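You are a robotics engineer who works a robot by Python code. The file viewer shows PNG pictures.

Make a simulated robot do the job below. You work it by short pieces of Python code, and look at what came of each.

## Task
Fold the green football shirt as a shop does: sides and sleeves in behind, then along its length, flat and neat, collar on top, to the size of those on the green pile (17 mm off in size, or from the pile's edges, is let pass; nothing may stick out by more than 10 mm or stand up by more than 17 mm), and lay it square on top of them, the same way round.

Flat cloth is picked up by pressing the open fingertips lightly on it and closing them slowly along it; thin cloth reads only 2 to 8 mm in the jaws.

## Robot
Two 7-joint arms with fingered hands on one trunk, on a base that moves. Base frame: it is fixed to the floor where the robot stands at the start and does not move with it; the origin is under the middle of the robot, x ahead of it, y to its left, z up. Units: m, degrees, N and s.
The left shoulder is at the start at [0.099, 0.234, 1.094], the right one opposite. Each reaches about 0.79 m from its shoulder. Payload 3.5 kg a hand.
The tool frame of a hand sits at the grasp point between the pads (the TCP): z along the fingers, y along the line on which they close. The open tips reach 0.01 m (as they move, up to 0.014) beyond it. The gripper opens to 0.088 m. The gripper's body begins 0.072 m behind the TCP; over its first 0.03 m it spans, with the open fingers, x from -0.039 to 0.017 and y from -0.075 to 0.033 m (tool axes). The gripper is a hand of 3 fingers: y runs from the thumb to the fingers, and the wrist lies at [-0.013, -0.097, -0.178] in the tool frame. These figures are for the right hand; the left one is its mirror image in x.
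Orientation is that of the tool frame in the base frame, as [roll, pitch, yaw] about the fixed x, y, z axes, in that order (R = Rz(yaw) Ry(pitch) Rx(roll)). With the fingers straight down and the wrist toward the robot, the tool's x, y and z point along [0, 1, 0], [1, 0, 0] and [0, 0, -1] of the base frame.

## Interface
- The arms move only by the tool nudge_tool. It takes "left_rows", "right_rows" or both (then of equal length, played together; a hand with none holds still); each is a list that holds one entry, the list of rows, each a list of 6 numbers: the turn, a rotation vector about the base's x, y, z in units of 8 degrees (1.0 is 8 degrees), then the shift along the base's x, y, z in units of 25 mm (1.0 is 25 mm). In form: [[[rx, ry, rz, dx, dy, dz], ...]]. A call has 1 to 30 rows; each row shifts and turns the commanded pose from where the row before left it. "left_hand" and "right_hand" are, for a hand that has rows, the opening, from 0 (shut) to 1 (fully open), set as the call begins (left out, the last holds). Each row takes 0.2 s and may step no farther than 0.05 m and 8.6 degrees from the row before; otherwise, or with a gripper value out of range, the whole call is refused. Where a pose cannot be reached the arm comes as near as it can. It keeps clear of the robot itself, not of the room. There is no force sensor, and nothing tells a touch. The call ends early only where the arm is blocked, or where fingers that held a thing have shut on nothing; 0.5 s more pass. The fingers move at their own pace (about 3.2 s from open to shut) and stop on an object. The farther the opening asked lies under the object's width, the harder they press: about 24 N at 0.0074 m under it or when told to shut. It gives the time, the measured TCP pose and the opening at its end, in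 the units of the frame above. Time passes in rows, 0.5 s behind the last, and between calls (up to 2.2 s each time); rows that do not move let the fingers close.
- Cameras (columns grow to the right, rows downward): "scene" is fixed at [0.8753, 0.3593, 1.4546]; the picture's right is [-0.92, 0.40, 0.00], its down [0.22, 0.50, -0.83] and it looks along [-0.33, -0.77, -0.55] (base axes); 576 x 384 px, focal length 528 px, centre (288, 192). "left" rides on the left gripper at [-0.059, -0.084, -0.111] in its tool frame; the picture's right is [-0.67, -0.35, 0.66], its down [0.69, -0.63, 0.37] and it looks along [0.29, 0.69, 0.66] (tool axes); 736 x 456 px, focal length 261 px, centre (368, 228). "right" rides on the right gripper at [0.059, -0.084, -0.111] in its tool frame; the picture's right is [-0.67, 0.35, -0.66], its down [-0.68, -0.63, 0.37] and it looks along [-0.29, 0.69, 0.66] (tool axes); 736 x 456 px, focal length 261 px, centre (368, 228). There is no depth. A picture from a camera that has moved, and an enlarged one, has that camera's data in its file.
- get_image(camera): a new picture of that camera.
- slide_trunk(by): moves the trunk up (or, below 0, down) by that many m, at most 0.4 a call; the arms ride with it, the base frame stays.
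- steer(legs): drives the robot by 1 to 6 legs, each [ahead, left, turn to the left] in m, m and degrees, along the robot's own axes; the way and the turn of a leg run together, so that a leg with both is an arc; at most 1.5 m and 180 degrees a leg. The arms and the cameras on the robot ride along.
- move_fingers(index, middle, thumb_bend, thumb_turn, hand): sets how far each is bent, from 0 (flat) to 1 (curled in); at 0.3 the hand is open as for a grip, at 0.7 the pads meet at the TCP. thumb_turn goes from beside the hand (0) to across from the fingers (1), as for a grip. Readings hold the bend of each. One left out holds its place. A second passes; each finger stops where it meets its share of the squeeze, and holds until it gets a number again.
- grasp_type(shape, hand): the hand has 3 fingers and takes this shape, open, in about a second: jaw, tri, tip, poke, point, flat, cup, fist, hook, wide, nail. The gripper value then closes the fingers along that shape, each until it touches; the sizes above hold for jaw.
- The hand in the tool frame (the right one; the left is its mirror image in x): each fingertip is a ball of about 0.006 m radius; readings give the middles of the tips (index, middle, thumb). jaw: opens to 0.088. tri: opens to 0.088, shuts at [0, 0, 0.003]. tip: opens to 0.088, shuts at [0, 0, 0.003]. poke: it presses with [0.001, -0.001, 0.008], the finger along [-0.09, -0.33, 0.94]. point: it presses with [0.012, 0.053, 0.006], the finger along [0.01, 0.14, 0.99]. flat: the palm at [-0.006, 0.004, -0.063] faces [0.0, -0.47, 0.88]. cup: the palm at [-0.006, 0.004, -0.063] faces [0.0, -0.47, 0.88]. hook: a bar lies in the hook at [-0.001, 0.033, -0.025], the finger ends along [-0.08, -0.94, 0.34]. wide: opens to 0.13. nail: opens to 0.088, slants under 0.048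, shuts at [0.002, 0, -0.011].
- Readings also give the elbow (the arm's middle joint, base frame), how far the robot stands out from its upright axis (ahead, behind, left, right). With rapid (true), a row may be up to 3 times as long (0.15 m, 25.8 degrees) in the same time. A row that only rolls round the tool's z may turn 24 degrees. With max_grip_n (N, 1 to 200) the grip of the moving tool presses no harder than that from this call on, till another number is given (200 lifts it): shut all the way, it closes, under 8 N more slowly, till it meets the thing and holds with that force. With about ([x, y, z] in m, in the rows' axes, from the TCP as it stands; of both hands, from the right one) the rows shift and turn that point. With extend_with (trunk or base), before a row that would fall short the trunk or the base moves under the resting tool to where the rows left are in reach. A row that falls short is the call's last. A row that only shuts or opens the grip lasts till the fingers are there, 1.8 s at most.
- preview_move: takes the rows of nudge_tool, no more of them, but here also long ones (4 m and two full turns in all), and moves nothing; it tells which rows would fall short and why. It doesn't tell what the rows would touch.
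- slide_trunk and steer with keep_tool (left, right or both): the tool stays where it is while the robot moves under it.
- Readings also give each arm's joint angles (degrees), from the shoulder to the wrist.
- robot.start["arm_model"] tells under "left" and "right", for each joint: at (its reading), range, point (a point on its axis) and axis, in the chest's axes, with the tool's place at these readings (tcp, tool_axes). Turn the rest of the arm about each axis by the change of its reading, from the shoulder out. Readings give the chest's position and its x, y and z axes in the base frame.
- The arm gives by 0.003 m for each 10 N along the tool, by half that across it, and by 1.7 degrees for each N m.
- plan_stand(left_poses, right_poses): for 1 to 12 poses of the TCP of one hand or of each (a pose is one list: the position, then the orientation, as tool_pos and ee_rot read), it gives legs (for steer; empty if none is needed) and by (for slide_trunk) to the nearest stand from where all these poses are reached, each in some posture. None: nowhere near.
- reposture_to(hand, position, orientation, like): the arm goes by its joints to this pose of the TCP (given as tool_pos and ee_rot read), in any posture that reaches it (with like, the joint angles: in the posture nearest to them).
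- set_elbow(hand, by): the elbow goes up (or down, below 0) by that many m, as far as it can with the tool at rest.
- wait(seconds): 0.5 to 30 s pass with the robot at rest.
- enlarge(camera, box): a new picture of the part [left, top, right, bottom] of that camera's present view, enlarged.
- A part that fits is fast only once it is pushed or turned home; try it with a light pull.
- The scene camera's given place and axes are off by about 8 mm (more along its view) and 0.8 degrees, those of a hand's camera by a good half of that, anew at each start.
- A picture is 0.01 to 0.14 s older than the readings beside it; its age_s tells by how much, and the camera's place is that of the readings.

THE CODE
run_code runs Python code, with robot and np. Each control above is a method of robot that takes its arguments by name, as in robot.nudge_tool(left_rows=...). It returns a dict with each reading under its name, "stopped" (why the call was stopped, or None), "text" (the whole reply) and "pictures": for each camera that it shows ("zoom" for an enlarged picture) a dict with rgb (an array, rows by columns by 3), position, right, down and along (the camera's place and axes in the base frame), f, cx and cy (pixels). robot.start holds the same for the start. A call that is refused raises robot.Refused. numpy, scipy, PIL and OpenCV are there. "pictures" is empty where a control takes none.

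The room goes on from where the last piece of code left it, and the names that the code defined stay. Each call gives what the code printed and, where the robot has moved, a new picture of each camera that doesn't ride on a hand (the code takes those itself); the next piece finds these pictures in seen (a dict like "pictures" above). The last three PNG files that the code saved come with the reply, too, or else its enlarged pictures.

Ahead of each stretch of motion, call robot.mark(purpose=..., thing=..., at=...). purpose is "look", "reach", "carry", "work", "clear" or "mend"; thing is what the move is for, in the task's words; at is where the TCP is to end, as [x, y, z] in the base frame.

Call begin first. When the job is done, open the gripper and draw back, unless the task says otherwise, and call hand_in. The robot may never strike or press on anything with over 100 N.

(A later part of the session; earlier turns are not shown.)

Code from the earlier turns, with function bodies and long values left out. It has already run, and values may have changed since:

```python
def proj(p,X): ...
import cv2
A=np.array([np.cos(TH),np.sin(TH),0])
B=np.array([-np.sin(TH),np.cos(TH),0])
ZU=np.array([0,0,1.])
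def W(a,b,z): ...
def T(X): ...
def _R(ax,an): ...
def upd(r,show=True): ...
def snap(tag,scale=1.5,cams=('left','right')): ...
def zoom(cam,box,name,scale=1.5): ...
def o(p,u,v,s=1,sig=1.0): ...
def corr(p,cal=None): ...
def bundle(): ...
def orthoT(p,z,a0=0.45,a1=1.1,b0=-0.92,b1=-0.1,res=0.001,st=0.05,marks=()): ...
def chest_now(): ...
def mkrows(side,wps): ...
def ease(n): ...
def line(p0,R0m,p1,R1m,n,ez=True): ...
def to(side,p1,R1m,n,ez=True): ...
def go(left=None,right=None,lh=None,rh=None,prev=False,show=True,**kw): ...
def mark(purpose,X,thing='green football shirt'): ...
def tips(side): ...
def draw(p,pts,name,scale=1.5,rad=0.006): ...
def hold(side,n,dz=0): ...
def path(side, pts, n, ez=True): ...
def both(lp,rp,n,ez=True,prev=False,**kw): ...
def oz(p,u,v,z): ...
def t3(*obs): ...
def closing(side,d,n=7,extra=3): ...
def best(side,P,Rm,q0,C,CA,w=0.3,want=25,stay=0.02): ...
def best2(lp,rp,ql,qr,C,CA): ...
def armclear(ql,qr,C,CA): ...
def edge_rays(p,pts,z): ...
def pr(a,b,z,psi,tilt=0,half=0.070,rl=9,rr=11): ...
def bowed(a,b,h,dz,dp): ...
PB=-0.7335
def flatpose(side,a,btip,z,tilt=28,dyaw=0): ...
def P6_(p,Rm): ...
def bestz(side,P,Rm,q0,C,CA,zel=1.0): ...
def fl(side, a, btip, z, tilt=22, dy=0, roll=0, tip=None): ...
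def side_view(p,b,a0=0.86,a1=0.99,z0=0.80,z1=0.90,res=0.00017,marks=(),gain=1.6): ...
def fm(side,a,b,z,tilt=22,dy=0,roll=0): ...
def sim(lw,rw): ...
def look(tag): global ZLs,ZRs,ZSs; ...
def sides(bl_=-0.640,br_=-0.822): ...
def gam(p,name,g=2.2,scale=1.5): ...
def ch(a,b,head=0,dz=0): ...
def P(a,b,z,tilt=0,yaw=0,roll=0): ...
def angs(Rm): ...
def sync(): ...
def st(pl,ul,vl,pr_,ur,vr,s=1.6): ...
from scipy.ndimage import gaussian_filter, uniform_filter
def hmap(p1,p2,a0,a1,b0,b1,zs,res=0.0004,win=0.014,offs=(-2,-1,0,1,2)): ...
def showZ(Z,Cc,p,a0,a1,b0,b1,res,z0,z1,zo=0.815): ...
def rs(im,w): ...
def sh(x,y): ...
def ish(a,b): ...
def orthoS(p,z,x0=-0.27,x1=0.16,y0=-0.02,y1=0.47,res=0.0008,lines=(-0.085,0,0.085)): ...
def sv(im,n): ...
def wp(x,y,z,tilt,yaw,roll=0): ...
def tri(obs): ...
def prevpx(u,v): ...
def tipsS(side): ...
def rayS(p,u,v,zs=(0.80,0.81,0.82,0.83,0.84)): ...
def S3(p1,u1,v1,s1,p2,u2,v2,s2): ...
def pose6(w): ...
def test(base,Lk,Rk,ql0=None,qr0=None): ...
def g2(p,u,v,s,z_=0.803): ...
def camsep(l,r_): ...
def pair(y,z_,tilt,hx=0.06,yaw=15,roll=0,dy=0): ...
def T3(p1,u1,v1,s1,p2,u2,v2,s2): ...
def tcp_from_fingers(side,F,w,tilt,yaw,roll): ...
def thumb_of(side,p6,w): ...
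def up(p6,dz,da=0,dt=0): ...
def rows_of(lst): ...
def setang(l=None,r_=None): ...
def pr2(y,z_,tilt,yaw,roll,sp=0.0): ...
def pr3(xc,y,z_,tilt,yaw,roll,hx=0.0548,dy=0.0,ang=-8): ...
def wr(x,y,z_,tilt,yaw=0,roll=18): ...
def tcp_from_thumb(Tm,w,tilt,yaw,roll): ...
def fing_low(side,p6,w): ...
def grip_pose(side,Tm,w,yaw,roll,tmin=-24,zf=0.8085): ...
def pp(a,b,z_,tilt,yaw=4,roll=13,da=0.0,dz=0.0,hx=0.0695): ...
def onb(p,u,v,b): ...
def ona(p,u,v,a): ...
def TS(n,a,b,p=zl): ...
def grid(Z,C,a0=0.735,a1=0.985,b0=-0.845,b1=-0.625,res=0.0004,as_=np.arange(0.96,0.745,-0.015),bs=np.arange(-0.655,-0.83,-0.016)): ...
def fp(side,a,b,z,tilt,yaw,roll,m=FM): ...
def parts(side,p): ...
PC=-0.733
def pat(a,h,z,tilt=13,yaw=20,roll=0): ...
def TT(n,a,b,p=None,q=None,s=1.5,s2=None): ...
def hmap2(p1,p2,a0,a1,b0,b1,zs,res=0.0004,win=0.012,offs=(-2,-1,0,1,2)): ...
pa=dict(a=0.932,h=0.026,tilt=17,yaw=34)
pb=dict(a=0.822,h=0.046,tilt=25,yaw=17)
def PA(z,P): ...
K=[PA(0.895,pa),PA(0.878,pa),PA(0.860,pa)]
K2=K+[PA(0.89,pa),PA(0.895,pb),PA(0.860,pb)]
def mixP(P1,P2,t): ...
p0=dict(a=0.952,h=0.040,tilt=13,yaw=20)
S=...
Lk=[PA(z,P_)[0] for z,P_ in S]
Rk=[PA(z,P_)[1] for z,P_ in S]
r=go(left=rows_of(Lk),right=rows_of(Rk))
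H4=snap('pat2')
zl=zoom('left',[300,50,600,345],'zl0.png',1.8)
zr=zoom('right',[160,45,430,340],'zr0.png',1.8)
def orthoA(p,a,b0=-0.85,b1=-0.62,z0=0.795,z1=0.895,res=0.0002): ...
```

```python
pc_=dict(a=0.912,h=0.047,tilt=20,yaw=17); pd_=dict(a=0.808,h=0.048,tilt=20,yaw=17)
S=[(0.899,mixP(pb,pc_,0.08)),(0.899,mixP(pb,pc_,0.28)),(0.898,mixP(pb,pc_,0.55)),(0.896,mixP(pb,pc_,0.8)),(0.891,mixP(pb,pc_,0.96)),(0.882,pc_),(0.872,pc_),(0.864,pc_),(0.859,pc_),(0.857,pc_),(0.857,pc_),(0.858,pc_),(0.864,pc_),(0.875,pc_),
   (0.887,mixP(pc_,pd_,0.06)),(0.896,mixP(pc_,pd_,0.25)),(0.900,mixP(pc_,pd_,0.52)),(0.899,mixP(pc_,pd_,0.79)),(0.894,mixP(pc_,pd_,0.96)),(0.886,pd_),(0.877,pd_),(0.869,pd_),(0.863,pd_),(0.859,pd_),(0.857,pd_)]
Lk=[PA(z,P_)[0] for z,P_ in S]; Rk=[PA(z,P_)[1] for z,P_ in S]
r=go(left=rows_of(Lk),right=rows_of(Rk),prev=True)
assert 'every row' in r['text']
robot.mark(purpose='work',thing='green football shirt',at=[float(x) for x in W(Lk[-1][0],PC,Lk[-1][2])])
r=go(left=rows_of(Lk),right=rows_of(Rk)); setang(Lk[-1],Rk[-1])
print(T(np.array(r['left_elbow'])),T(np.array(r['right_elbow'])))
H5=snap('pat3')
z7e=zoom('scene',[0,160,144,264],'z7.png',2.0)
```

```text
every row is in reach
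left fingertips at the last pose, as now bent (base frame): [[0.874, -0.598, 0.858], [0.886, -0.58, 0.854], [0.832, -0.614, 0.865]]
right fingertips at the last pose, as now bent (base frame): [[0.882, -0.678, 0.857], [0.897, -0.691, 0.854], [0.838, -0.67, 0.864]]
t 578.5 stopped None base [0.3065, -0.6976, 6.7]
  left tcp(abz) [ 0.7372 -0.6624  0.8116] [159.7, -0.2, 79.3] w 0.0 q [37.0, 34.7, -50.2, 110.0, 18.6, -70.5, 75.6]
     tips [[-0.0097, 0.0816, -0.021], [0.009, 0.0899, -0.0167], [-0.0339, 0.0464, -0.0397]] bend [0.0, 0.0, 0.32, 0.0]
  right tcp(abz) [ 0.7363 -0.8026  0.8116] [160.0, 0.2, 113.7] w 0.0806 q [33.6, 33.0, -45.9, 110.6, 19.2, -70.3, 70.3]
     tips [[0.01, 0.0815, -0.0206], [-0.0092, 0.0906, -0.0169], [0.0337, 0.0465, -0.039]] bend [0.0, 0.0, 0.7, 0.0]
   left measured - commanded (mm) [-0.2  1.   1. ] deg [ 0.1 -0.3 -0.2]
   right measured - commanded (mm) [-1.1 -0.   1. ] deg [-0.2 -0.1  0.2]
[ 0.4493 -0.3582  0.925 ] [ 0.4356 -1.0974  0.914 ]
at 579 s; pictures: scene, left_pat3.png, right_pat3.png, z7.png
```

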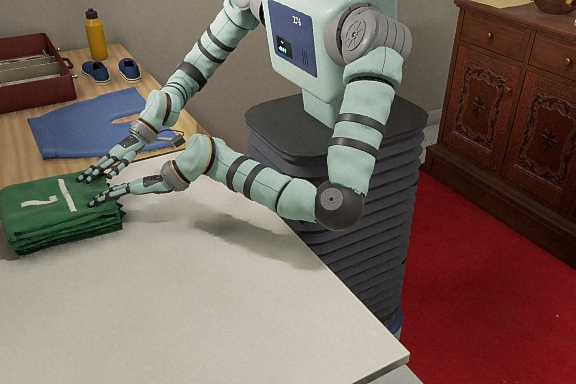

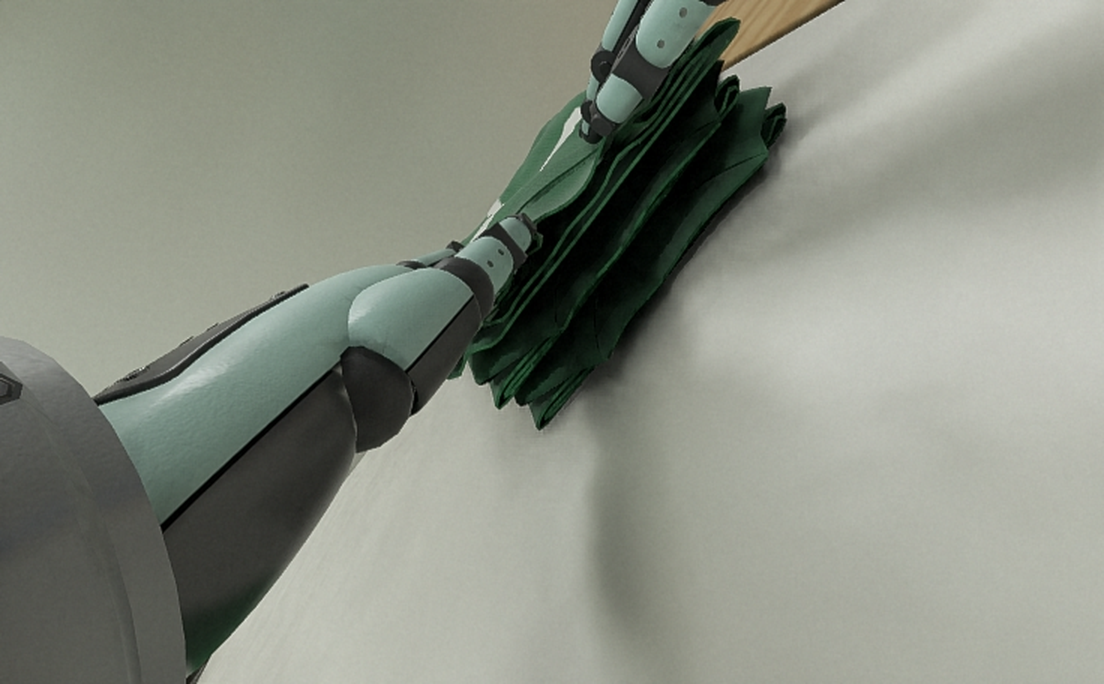

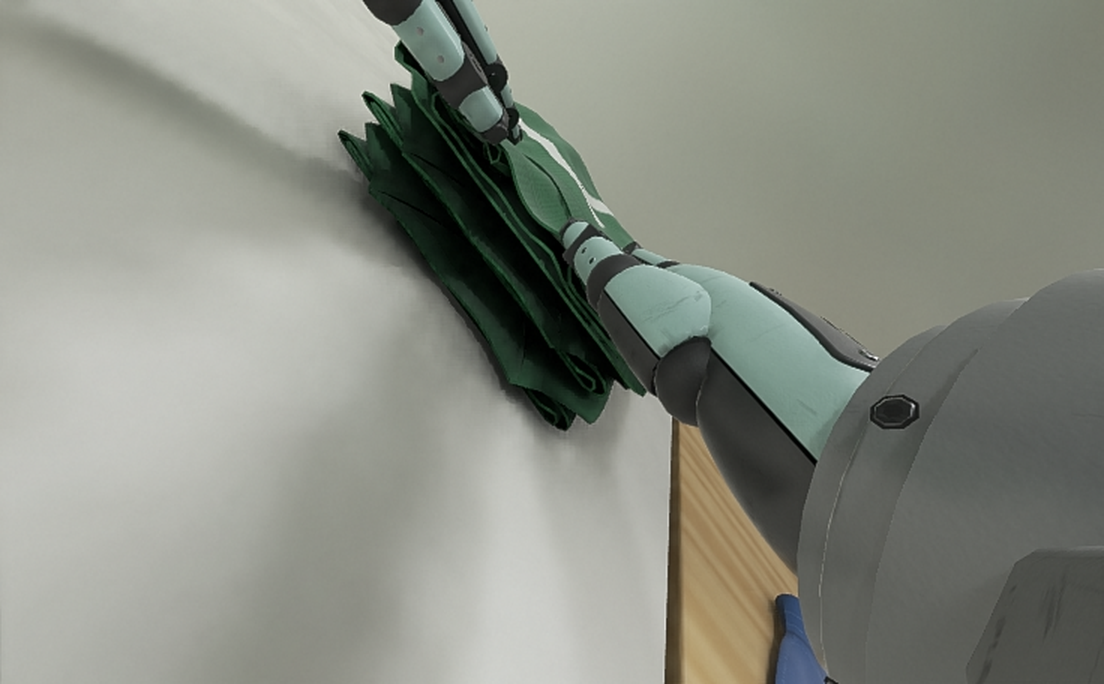

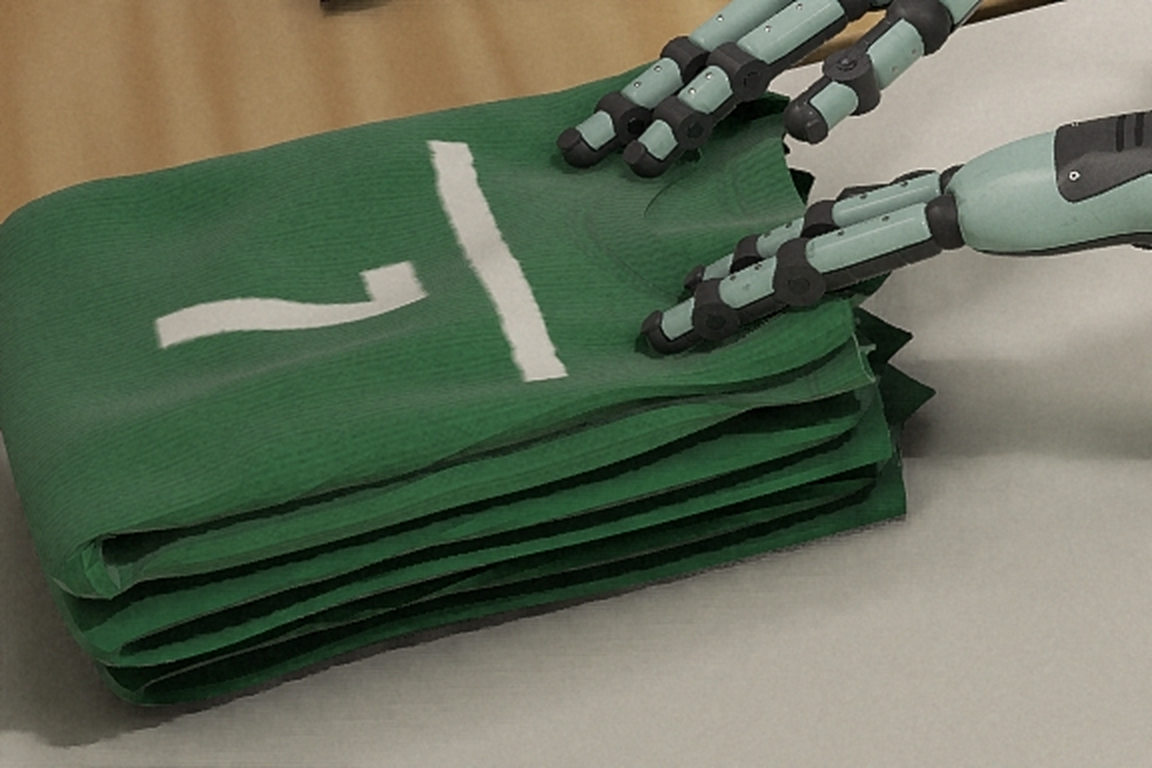

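```python
pe_=dict(a=0.803,h=0.052,tilt=21,yaw=17)
S=[(0.858,pd_),(0.862,pd_),(0.870,pd_),(0.881,pd_),(0.893,mixP(pd_,pe_,0.3)),(0.902,mixP(pd_,pe_,0.75)),(0.906,pe_)]
Lk=[PA(z,P_)[0] for z,P_ in S]; Rk=[PA(z,P_)[1] for z,P_ in S]
robot.mark(purpose='clear',thing='green football shirt',at=[float(x) for x in W(Lk[-1][0],PC,Lk[-1][2])])
r=go(left=rows_of(Lk),right=rows_of(Rk)); setang(Lk[-1],Rk[-1])
H6=snap('pat4')
zl=zoom('left',[300,50,610,355],'zl0.png',1.8)
zr=zoom('right',[160,45,440,350],'zr0.png',1.8)
print(T(corr(zl)['position']),T(corr(zr)['position']))
z7f=zoom('scene',[0,160,144,264],'z7.png',2.0)
sv(np.vstack([orthoA(zl,0.77),orthoA(zr,0.77)]),'p77.png')
sv(np.vstack([orthoA(zl,0.848)[:300],orthoA(zr,0.848)[:300],orthoA(zl,0.93)[:300],orthoA(zr,0.93)[:300]]),'p85.png')
```

```text
t 580.4 stopped None base [0.3065, -0.6976, 6.7]
  left tcp(abz) [ 0.7329 -0.6591  0.8581] [159.1, 0.0, 79.3] w 0.0 q [38.4, 36.0, -46.2, 117.1, 26.0, -78.6, 75.2]
     tips [[-0.0088, 0.0775, -0.0165], [0.0089, 0.089, -0.0161], [-0.0339, 0.0464, -0.0397]] bend [0.01, 0.0, 0.32, 0.0]
  right tcp(abz) [ 0.7325 -0.8057  0.8589] [159.1, -0.2, 113.8] w 0.0806 q [35.4, 34.7, -42.5, 117.7, 26.2, -78.3, 71.1]
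     tips [[0.01, 0.0815, -0.0206], [-0.0092, 0.0906, -0.0169], [0.0337, 0.0465, -0.039]] bend [0.0, 0.0, 0.7, 0.0]
   left measured - commanded (mm) [-0.2  0.5 -0.2] deg [ 0.   0.1 -0.2]
   right measured - commanded (mm) [-0.6  0.7  0.6] deg [0.1 0.2 0.3]
[ 0.6106 -0.6796  0.9285] [ 0.5997 -0.7867  0.9356]
at 580 s; pictures: scene, z7.png, p77.png, p85.png
```

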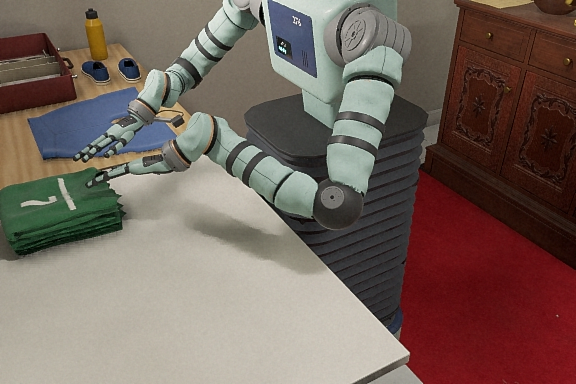

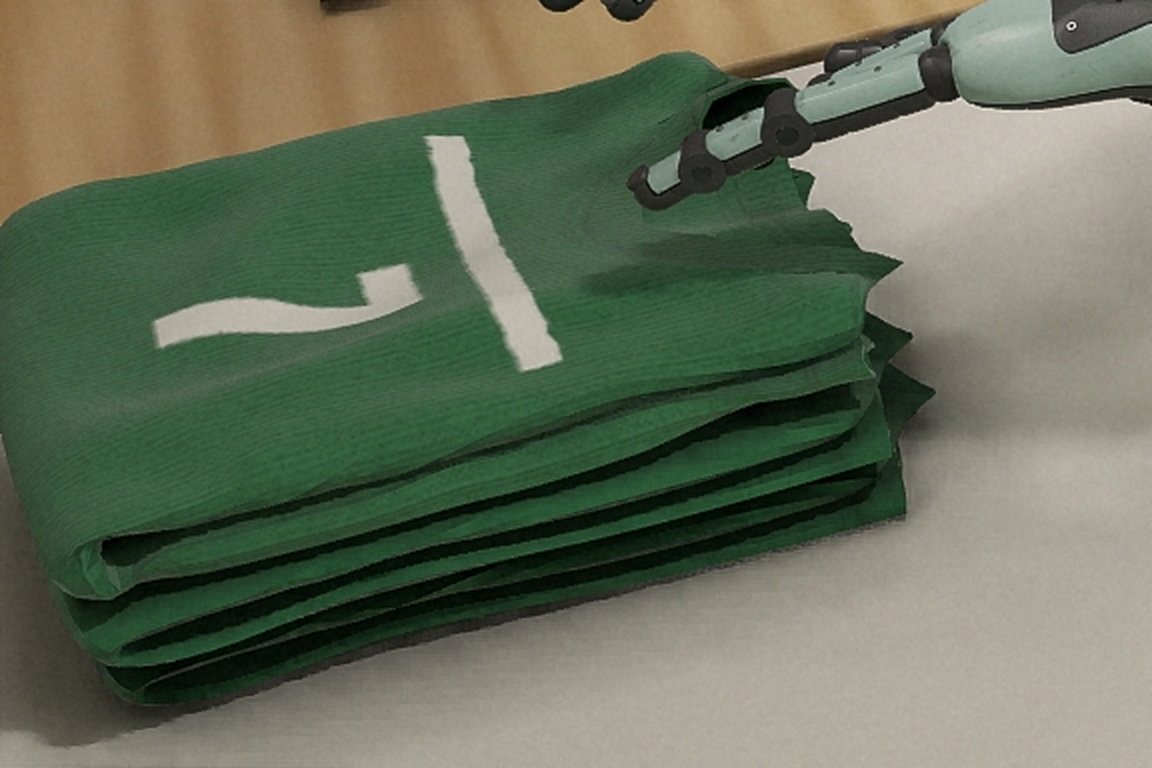

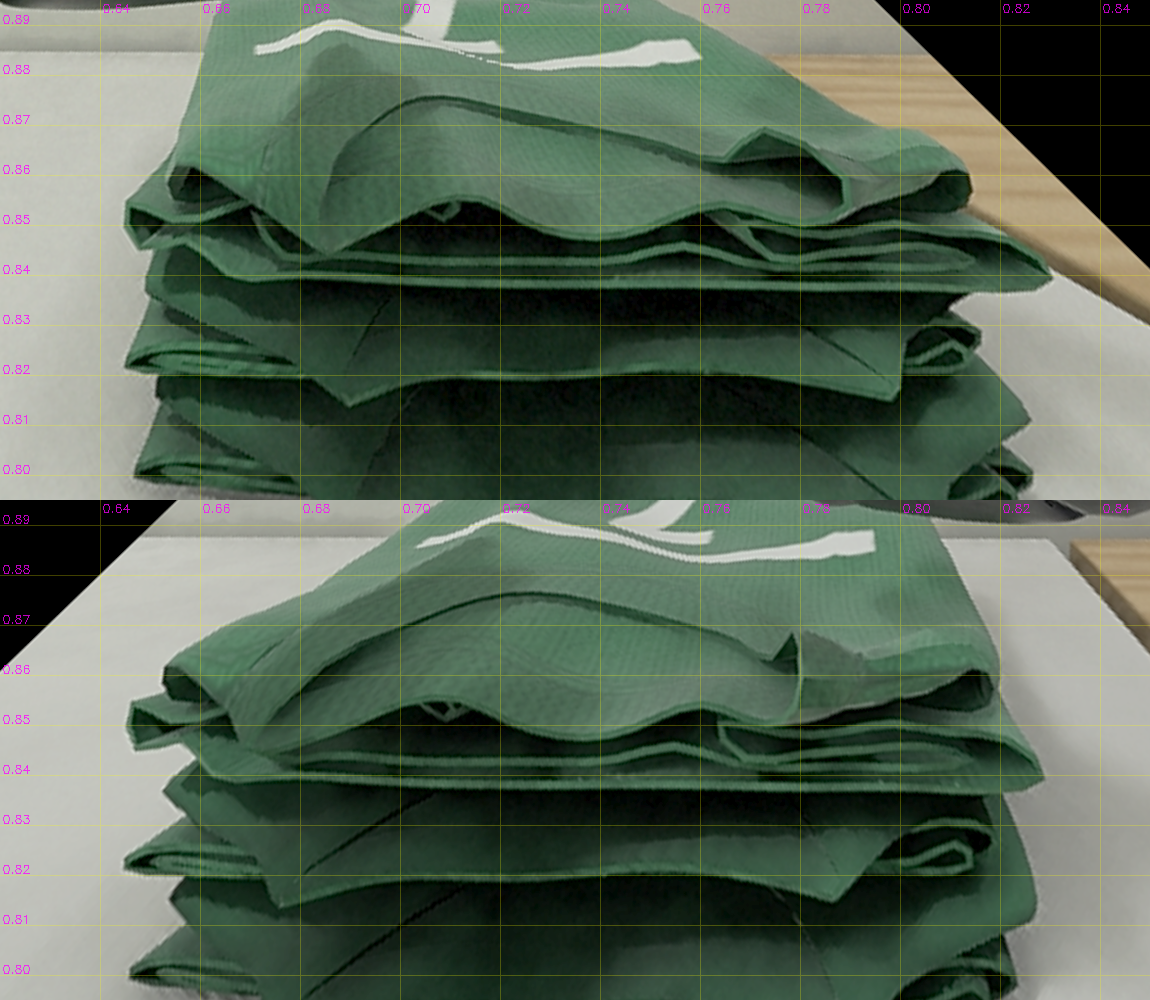

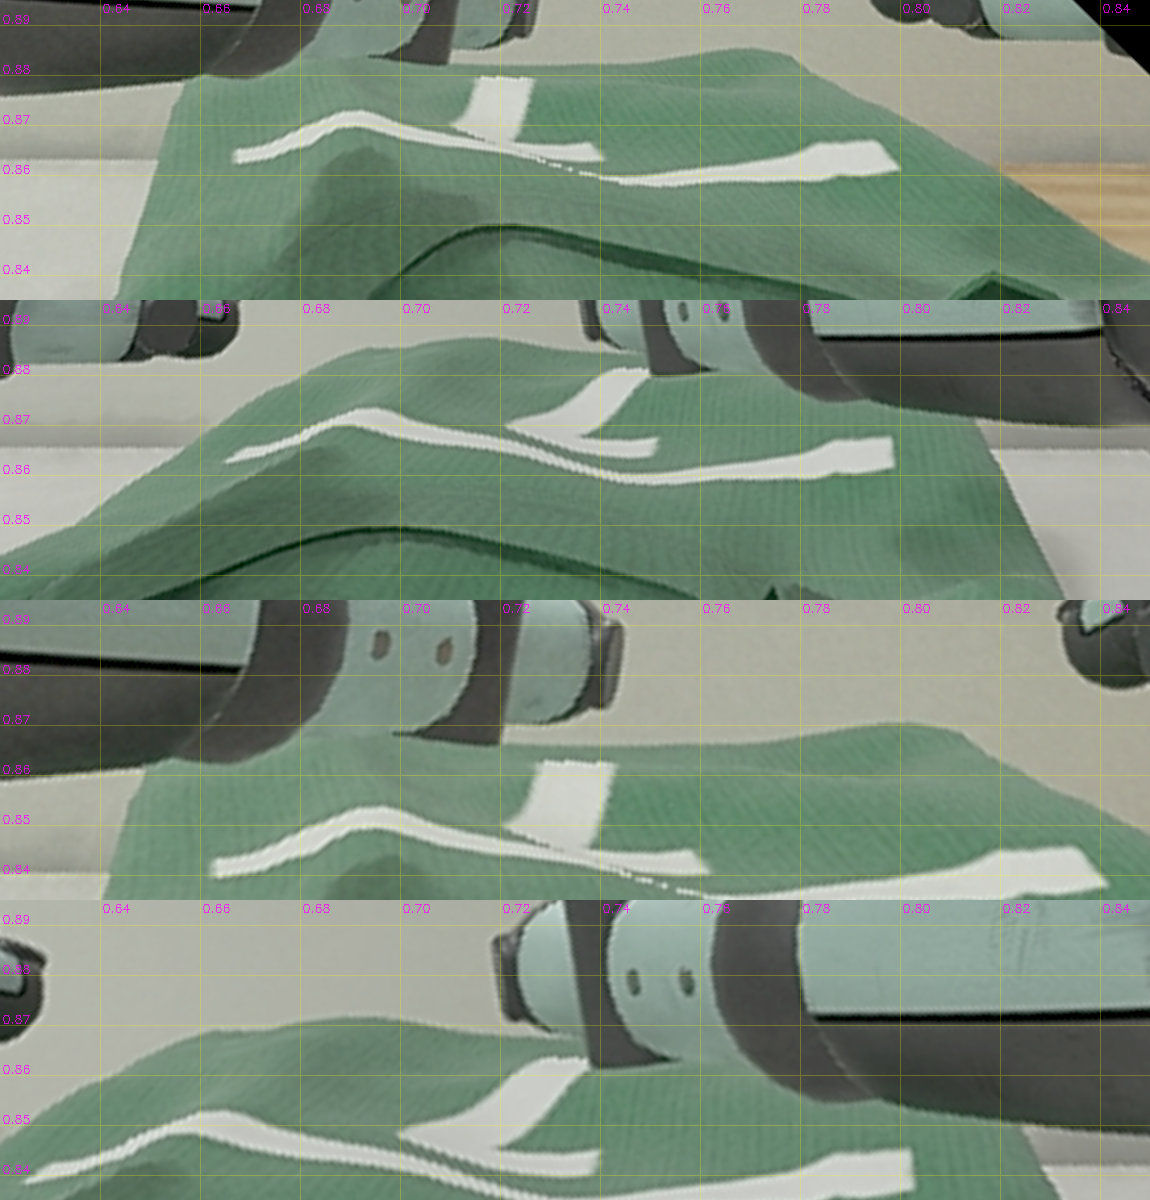

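```python
print(T(corr(H5['left'])['position']),T(corr(H5['right'])['position']))
sv(np.vstack([orthoA(H5['left'],0.93)[:300],orthoA(H5['right'],0.93)[:300],orthoA(H4['left'],0.93)[:300],orthoA(H4['right'],0.93)[:300]]),'p93.png')
def orthoB(p,b,a0=0.73,a1=0.99,z0=0.795,z1=0.895,res=0.0002):
    pc=corr(p); zs_=z1-res*(np.arange(int(round((z1-z0)/res)))+.5); as_=a1-res*(np.arange(int(round((a1-a0)/res)))+.5)
    Zz,Aa=np.meshgrid(zs_,as_,indexing='ij'); Wd=Aa[...,None]*A+b*B+Zz[...,None]*ZU
    uv=proj(pc,Wd).astype(np.float32)
    im=cv2.remap(pc['rgb'].astype(np.uint8),uv[...,0]-0.5,uv[...,1]-0.5,cv2.INTER_CUBIC)
    im=np.clip(255*(im/255.)**0.7,0,255).astype(np.uint8); ov=im.copy()
    for z in np.arange(0.80,z1,0.01):
        rr=int(round((z1-z)/res)); cv2.line(ov,(0,rr),(im.shape[1],rr),(255,255,0),1); cv2.putText(im,f'{z:.2f}',(2,rr-2),0,0.4,(255,0,255),1)
    for a in np.arange(0.74,a1,0.02):
        c=int(round((a1-a)/res)); cv2.line(ov,(c,0),(c,im.shape[0]),(255,255,0),1); cv2.putText(im,f'{a:.2f}',(c+2,12),0,0.4,(255,0,255),1)
    return cv2.addWeighted(im,0.75,ov,0.25,0)
sv(np.vstack([orthoB(z7f,-0.647),orthoB(z7f,-0.808)]),'pside.png')
```

```text
[ 0.6155 -0.6833  0.8831] [ 0.6045 -0.7826  0.8899]
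at 580 s; pictures: p93.png, pside.png
```

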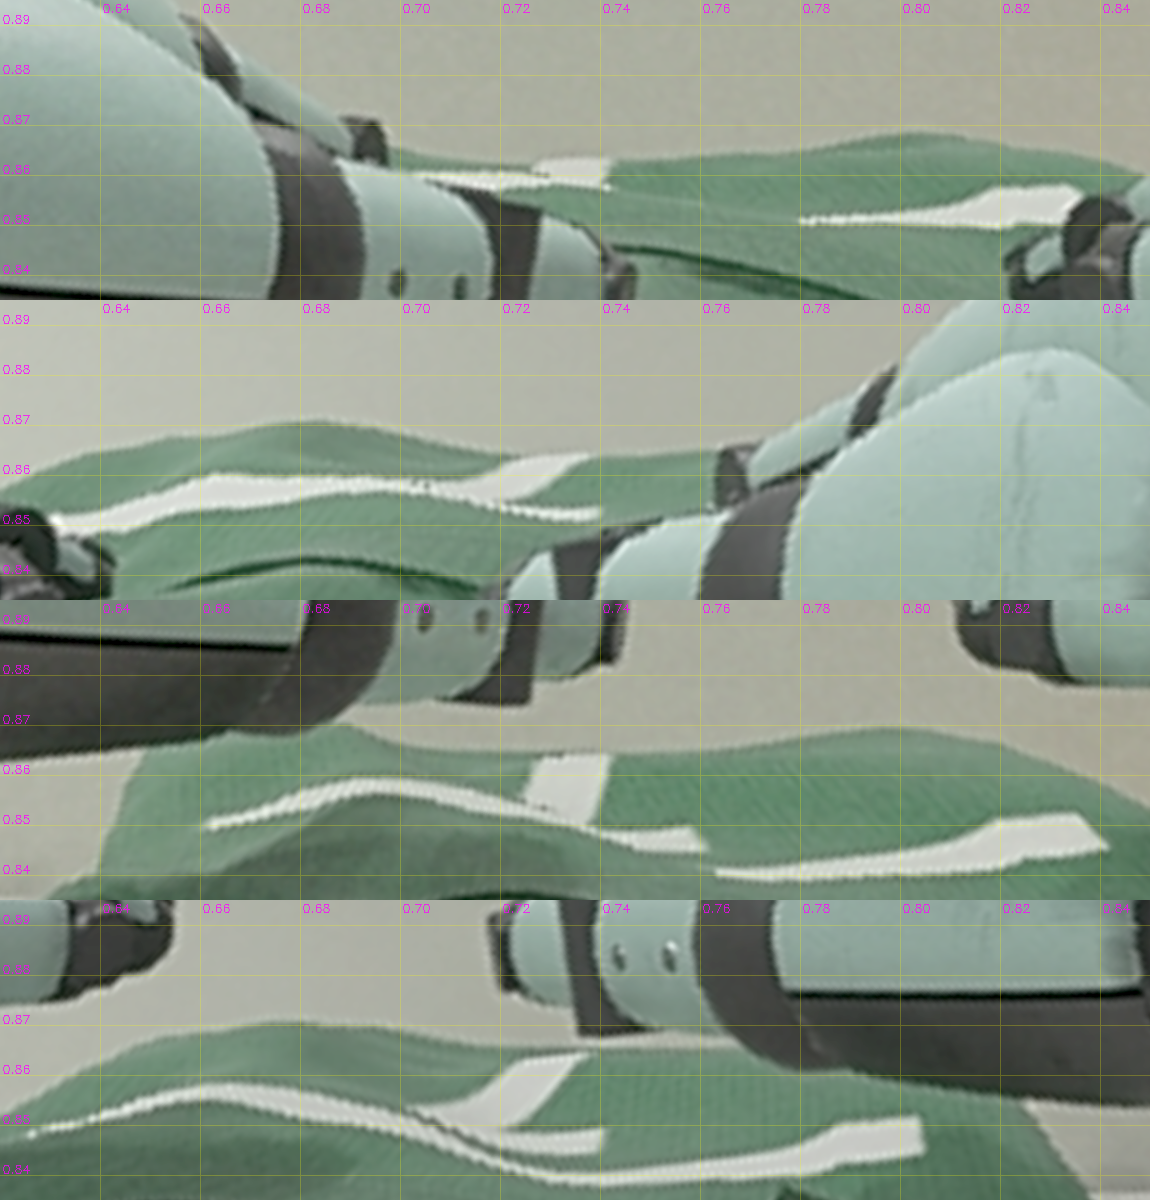

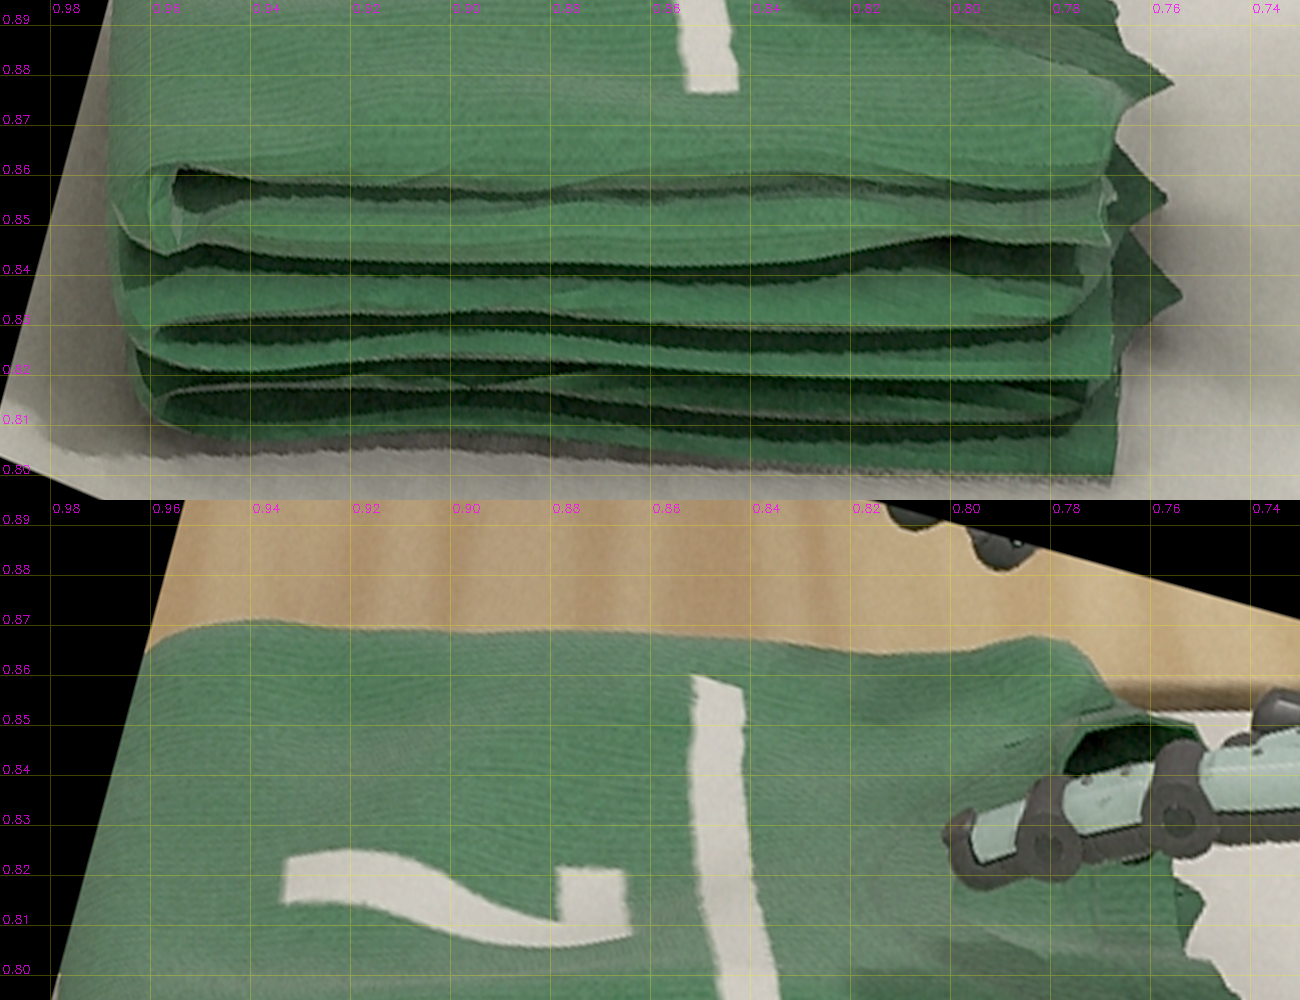

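```python
l1,r1=pp(0.705,PB,0.925,24,yaw=15,roll=3,hx=0.095); l2,r2=pp(0.665,PB,1.005,32,yaw=12,roll=6,hx=0.135)
r=both([l1,l2],[r1,r2],11,prev=True)
assert 'every row' in r['text']
robot.mark(purpose='clear',thing='green football shirt',at=[float(x) for x in W(0.665,PB,1.005)])
r=both([l1,l2],[r1,r2],11,lh=1.0,rh=1.0)
print(T(np.array(r['left_elbow'])),T(np.array(r['right_elbow'])),r['left_shape'],r['right_shape'])
H7=snap('end')
z7g=zoom('scene',[0,160,144,264],'z7.png',2.0)
```

```text
left hand would fall short: row 10, 11 (row 10: joint 4 at its end (1 is at the shoulder); short by 0.01 m and 1.0 degrees; another posture of the arm reaches the last pose; with extend_with the robot looks for a place from which the rows are in reach)
right hand would fall short: row 10, 11 (row 10: joint 4 at its end (1 is at the shoulder); short by 0.011 m and 1.0 degrees; another posture of the arm reaches the last pose; with extend_with the robot looks for a place from which the rows are in reach)
left fingertips at the last pose, as now bent (base frame): [[0.784, -0.531, 1.062], [0.797, -0.515, 1.065], [0.743, -0.55, 1.066]]
right fingertips at the last pose, as now bent (base frame): [[0.81, -0.762, 1.067], [0.826, -0.776, 1.067], [0.766, -0.754, 1.067]]
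Traceback (most recent call last):
  File "code280", line 3, in <module>
    assert 'every row' in r['text']
           ^^^^^^^^^^^^^^^^^^^^^^^^
AssertionError
at 580 s; pictures: scene
```

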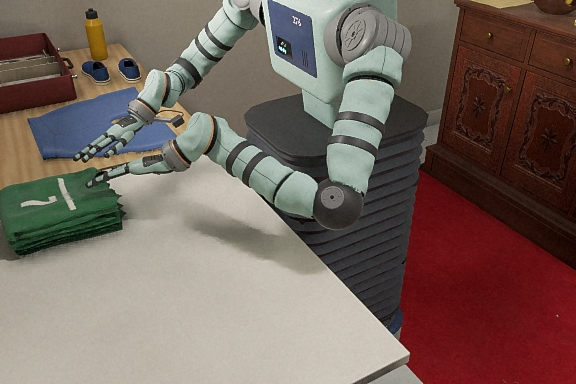

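```python
l1,r1=pp(0.718,PB,0.925,24,yaw=15,roll=3,hx=0.10); l2,r2=pp(0.705,PB,1.02,30,yaw=14,roll=6,hx=0.15)
r=both([l1,l2],[r1,r2],11,prev=True)
assert 'every row' in r['text']
robot.mark(purpose='clear',thing='green football shirt',at=[float(x) for x in W(0.705,PB,1.02)])
r=both([l1,l2],[r1,r2],11,lh=1.0,rh=1.0)
print(T(np.array(r['left_elbow'])),T(np.array(r['right_elbow'])),r['left_shape'],r['right_shape'])
H7=snap('end')
z7g=zoom('scene',[0,160,144,264],'z7.png',2.0)
```

```text
every row is in reach
left fingertips at the last pose, as now bent (base frame): [[0.823, -0.514, 1.074], [0.837, -0.498, 1.077], [0.782, -0.532, 1.08]]
right fingertips at the last pose, as now bent (base frame): [[0.853, -0.77, 1.08], [0.869, -0.783, 1.079], [0.808, -0.763, 1.081]]
t 583.1 stopped None base [0.3065, -0.6976, 6.7]
  left tcp(abz) [ 0.7045 -0.5831  1.0202] [150.1, 5.1, 79.7] w 0.0 q [38.2, 54.7, -24.8, 139.3, 48.7, -85.2, 80.1]
     tips [[-0.0088, 0.0775, -0.0165], [0.0089, 0.089, -0.0161], [-0.0339, 0.0464, -0.0397]] bend [0.02, 0.0, 0.32, 0.0]
  right tcp(abz) [ 0.7045 -0.883   1.0209] [149.8, -5.1, 113.5] w 0.0806 q [34.5, 51.2, -19.8, 139.4, 49.8, -86.2, 74.9]
     tips [[0.01, 0.0815, -0.0206], [-0.0092, 0.0906, -0.0169], [0.0337, 0.0465, -0.039]] bend [0.0, 0.0, 0.7, 0.0]
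   left measured - commanded (mm) [-0.5  0.4  0.2] deg [0.1 0.2 0.2]
   right measured - commanded (mm) [-0.5  0.5  0.9] deg [-0.1 -0.1 -0. ]
[ 0.4421 -0.2718  1.003 ] [ 0.4323 -1.1795  0.983 ] flat flat
at 583 s; pictures: scene, left_end.png, right_end.png, z7.png
```

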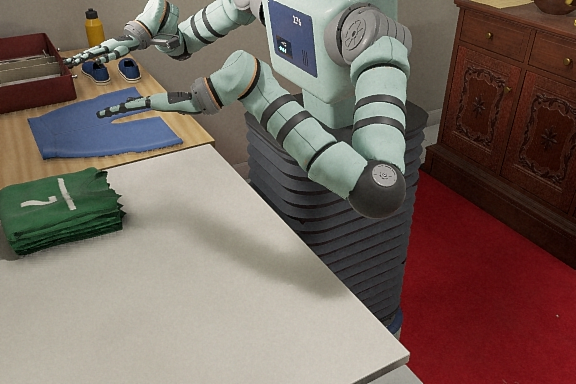

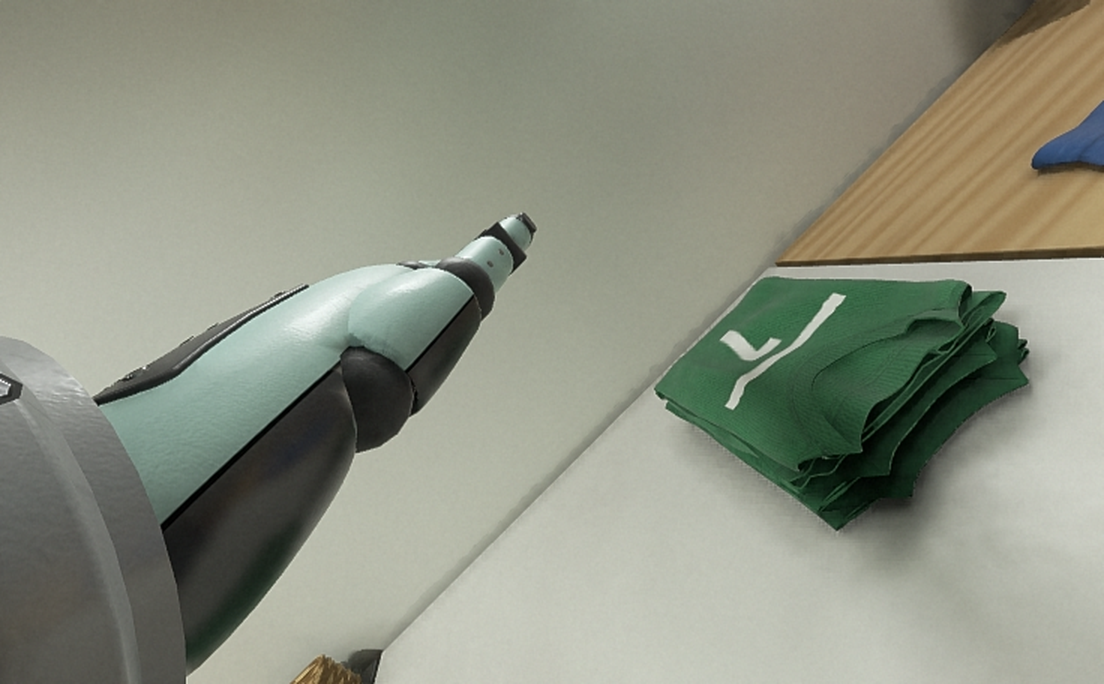

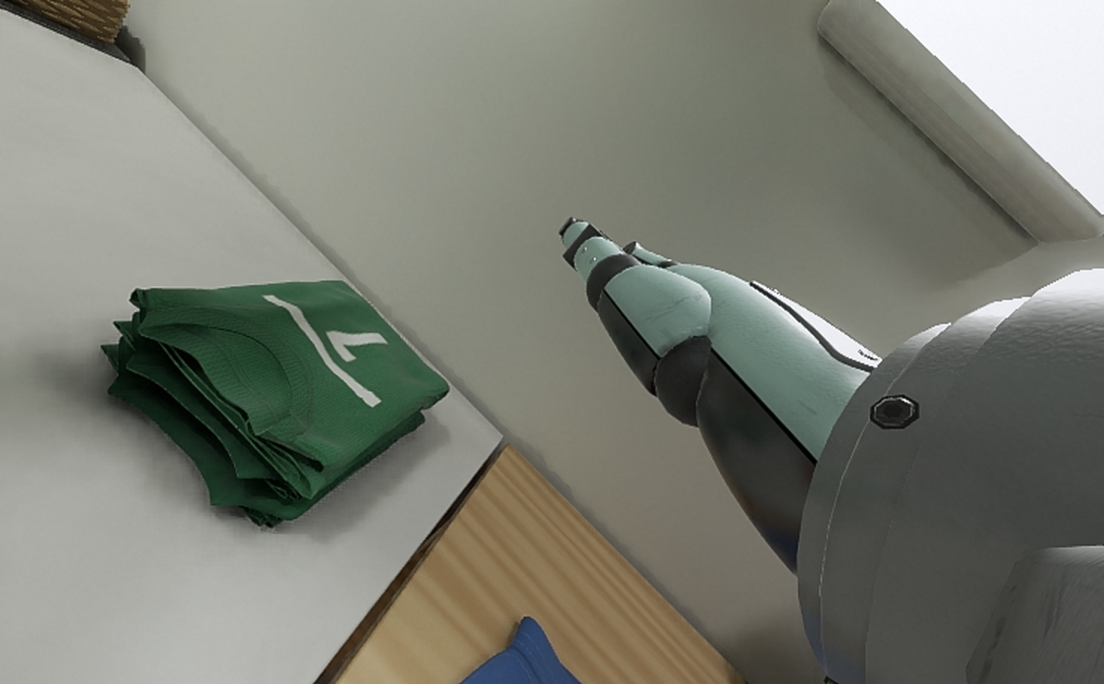

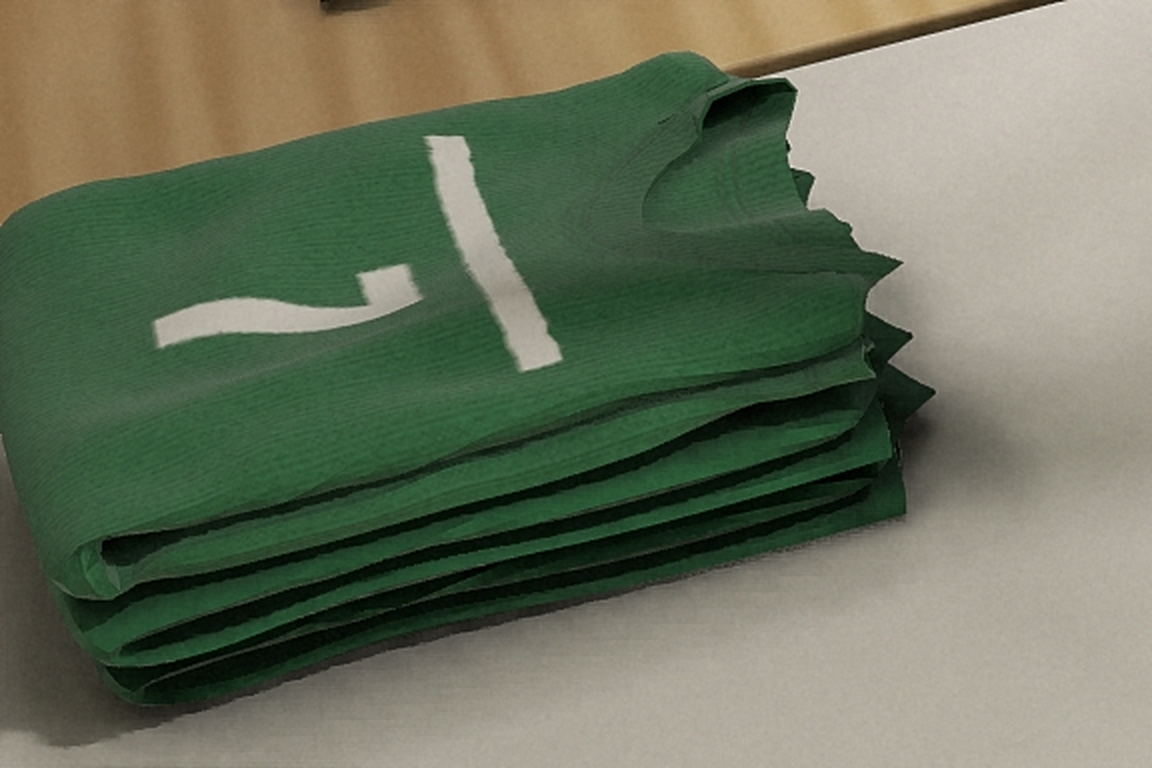

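```python
robot.mark(purpose='clear',thing='green football shirt',at=[float(x) for x in W(0.705,PB,1.02)])
r=upd(robot.grasp_type(shape='jaw',hand='left'),False)
r=upd(robot.grasp_type(shape='jaw',hand='right'),False)
print(r['left_gripper_width'],r['right_gripper_width'],[np.round(T(t),3) for t in tips('left')],[np.round(T(t),3) for t in tips('right')])
zl=zoom('left',[425,170,700,365],'zl.png',1.8)
zr=zoom('right',[55,170,315,365],'zr.png',1.8)
z7h=zoom('scene',[0,160,144,264],'z7.png',2.0)
print('scene change vs 10 s before',np.abs(gaussian_filter(z7h['rgb'][...,1].astype(float),2)-gaussian_filter(z7g['rgb'][...,1].astype(float),2))[60:300,10:440].max())
```

```text
0.0851 0.0822 [array([ 0.745, -0.598,  1.043]), array([ 0.751, -0.585,  1.041]), array([ 0.662, -0.574,  0.995])] [array([ 0.747, -0.868,  1.045]), array([ 0.752, -0.88 ,  1.043]), array([ 0.669, -0.883,  0.997])]
scene change vs 10 s before 30.78364813528691
at 585 s; pictures: scene, zl.png, zr.png, z7.png
```

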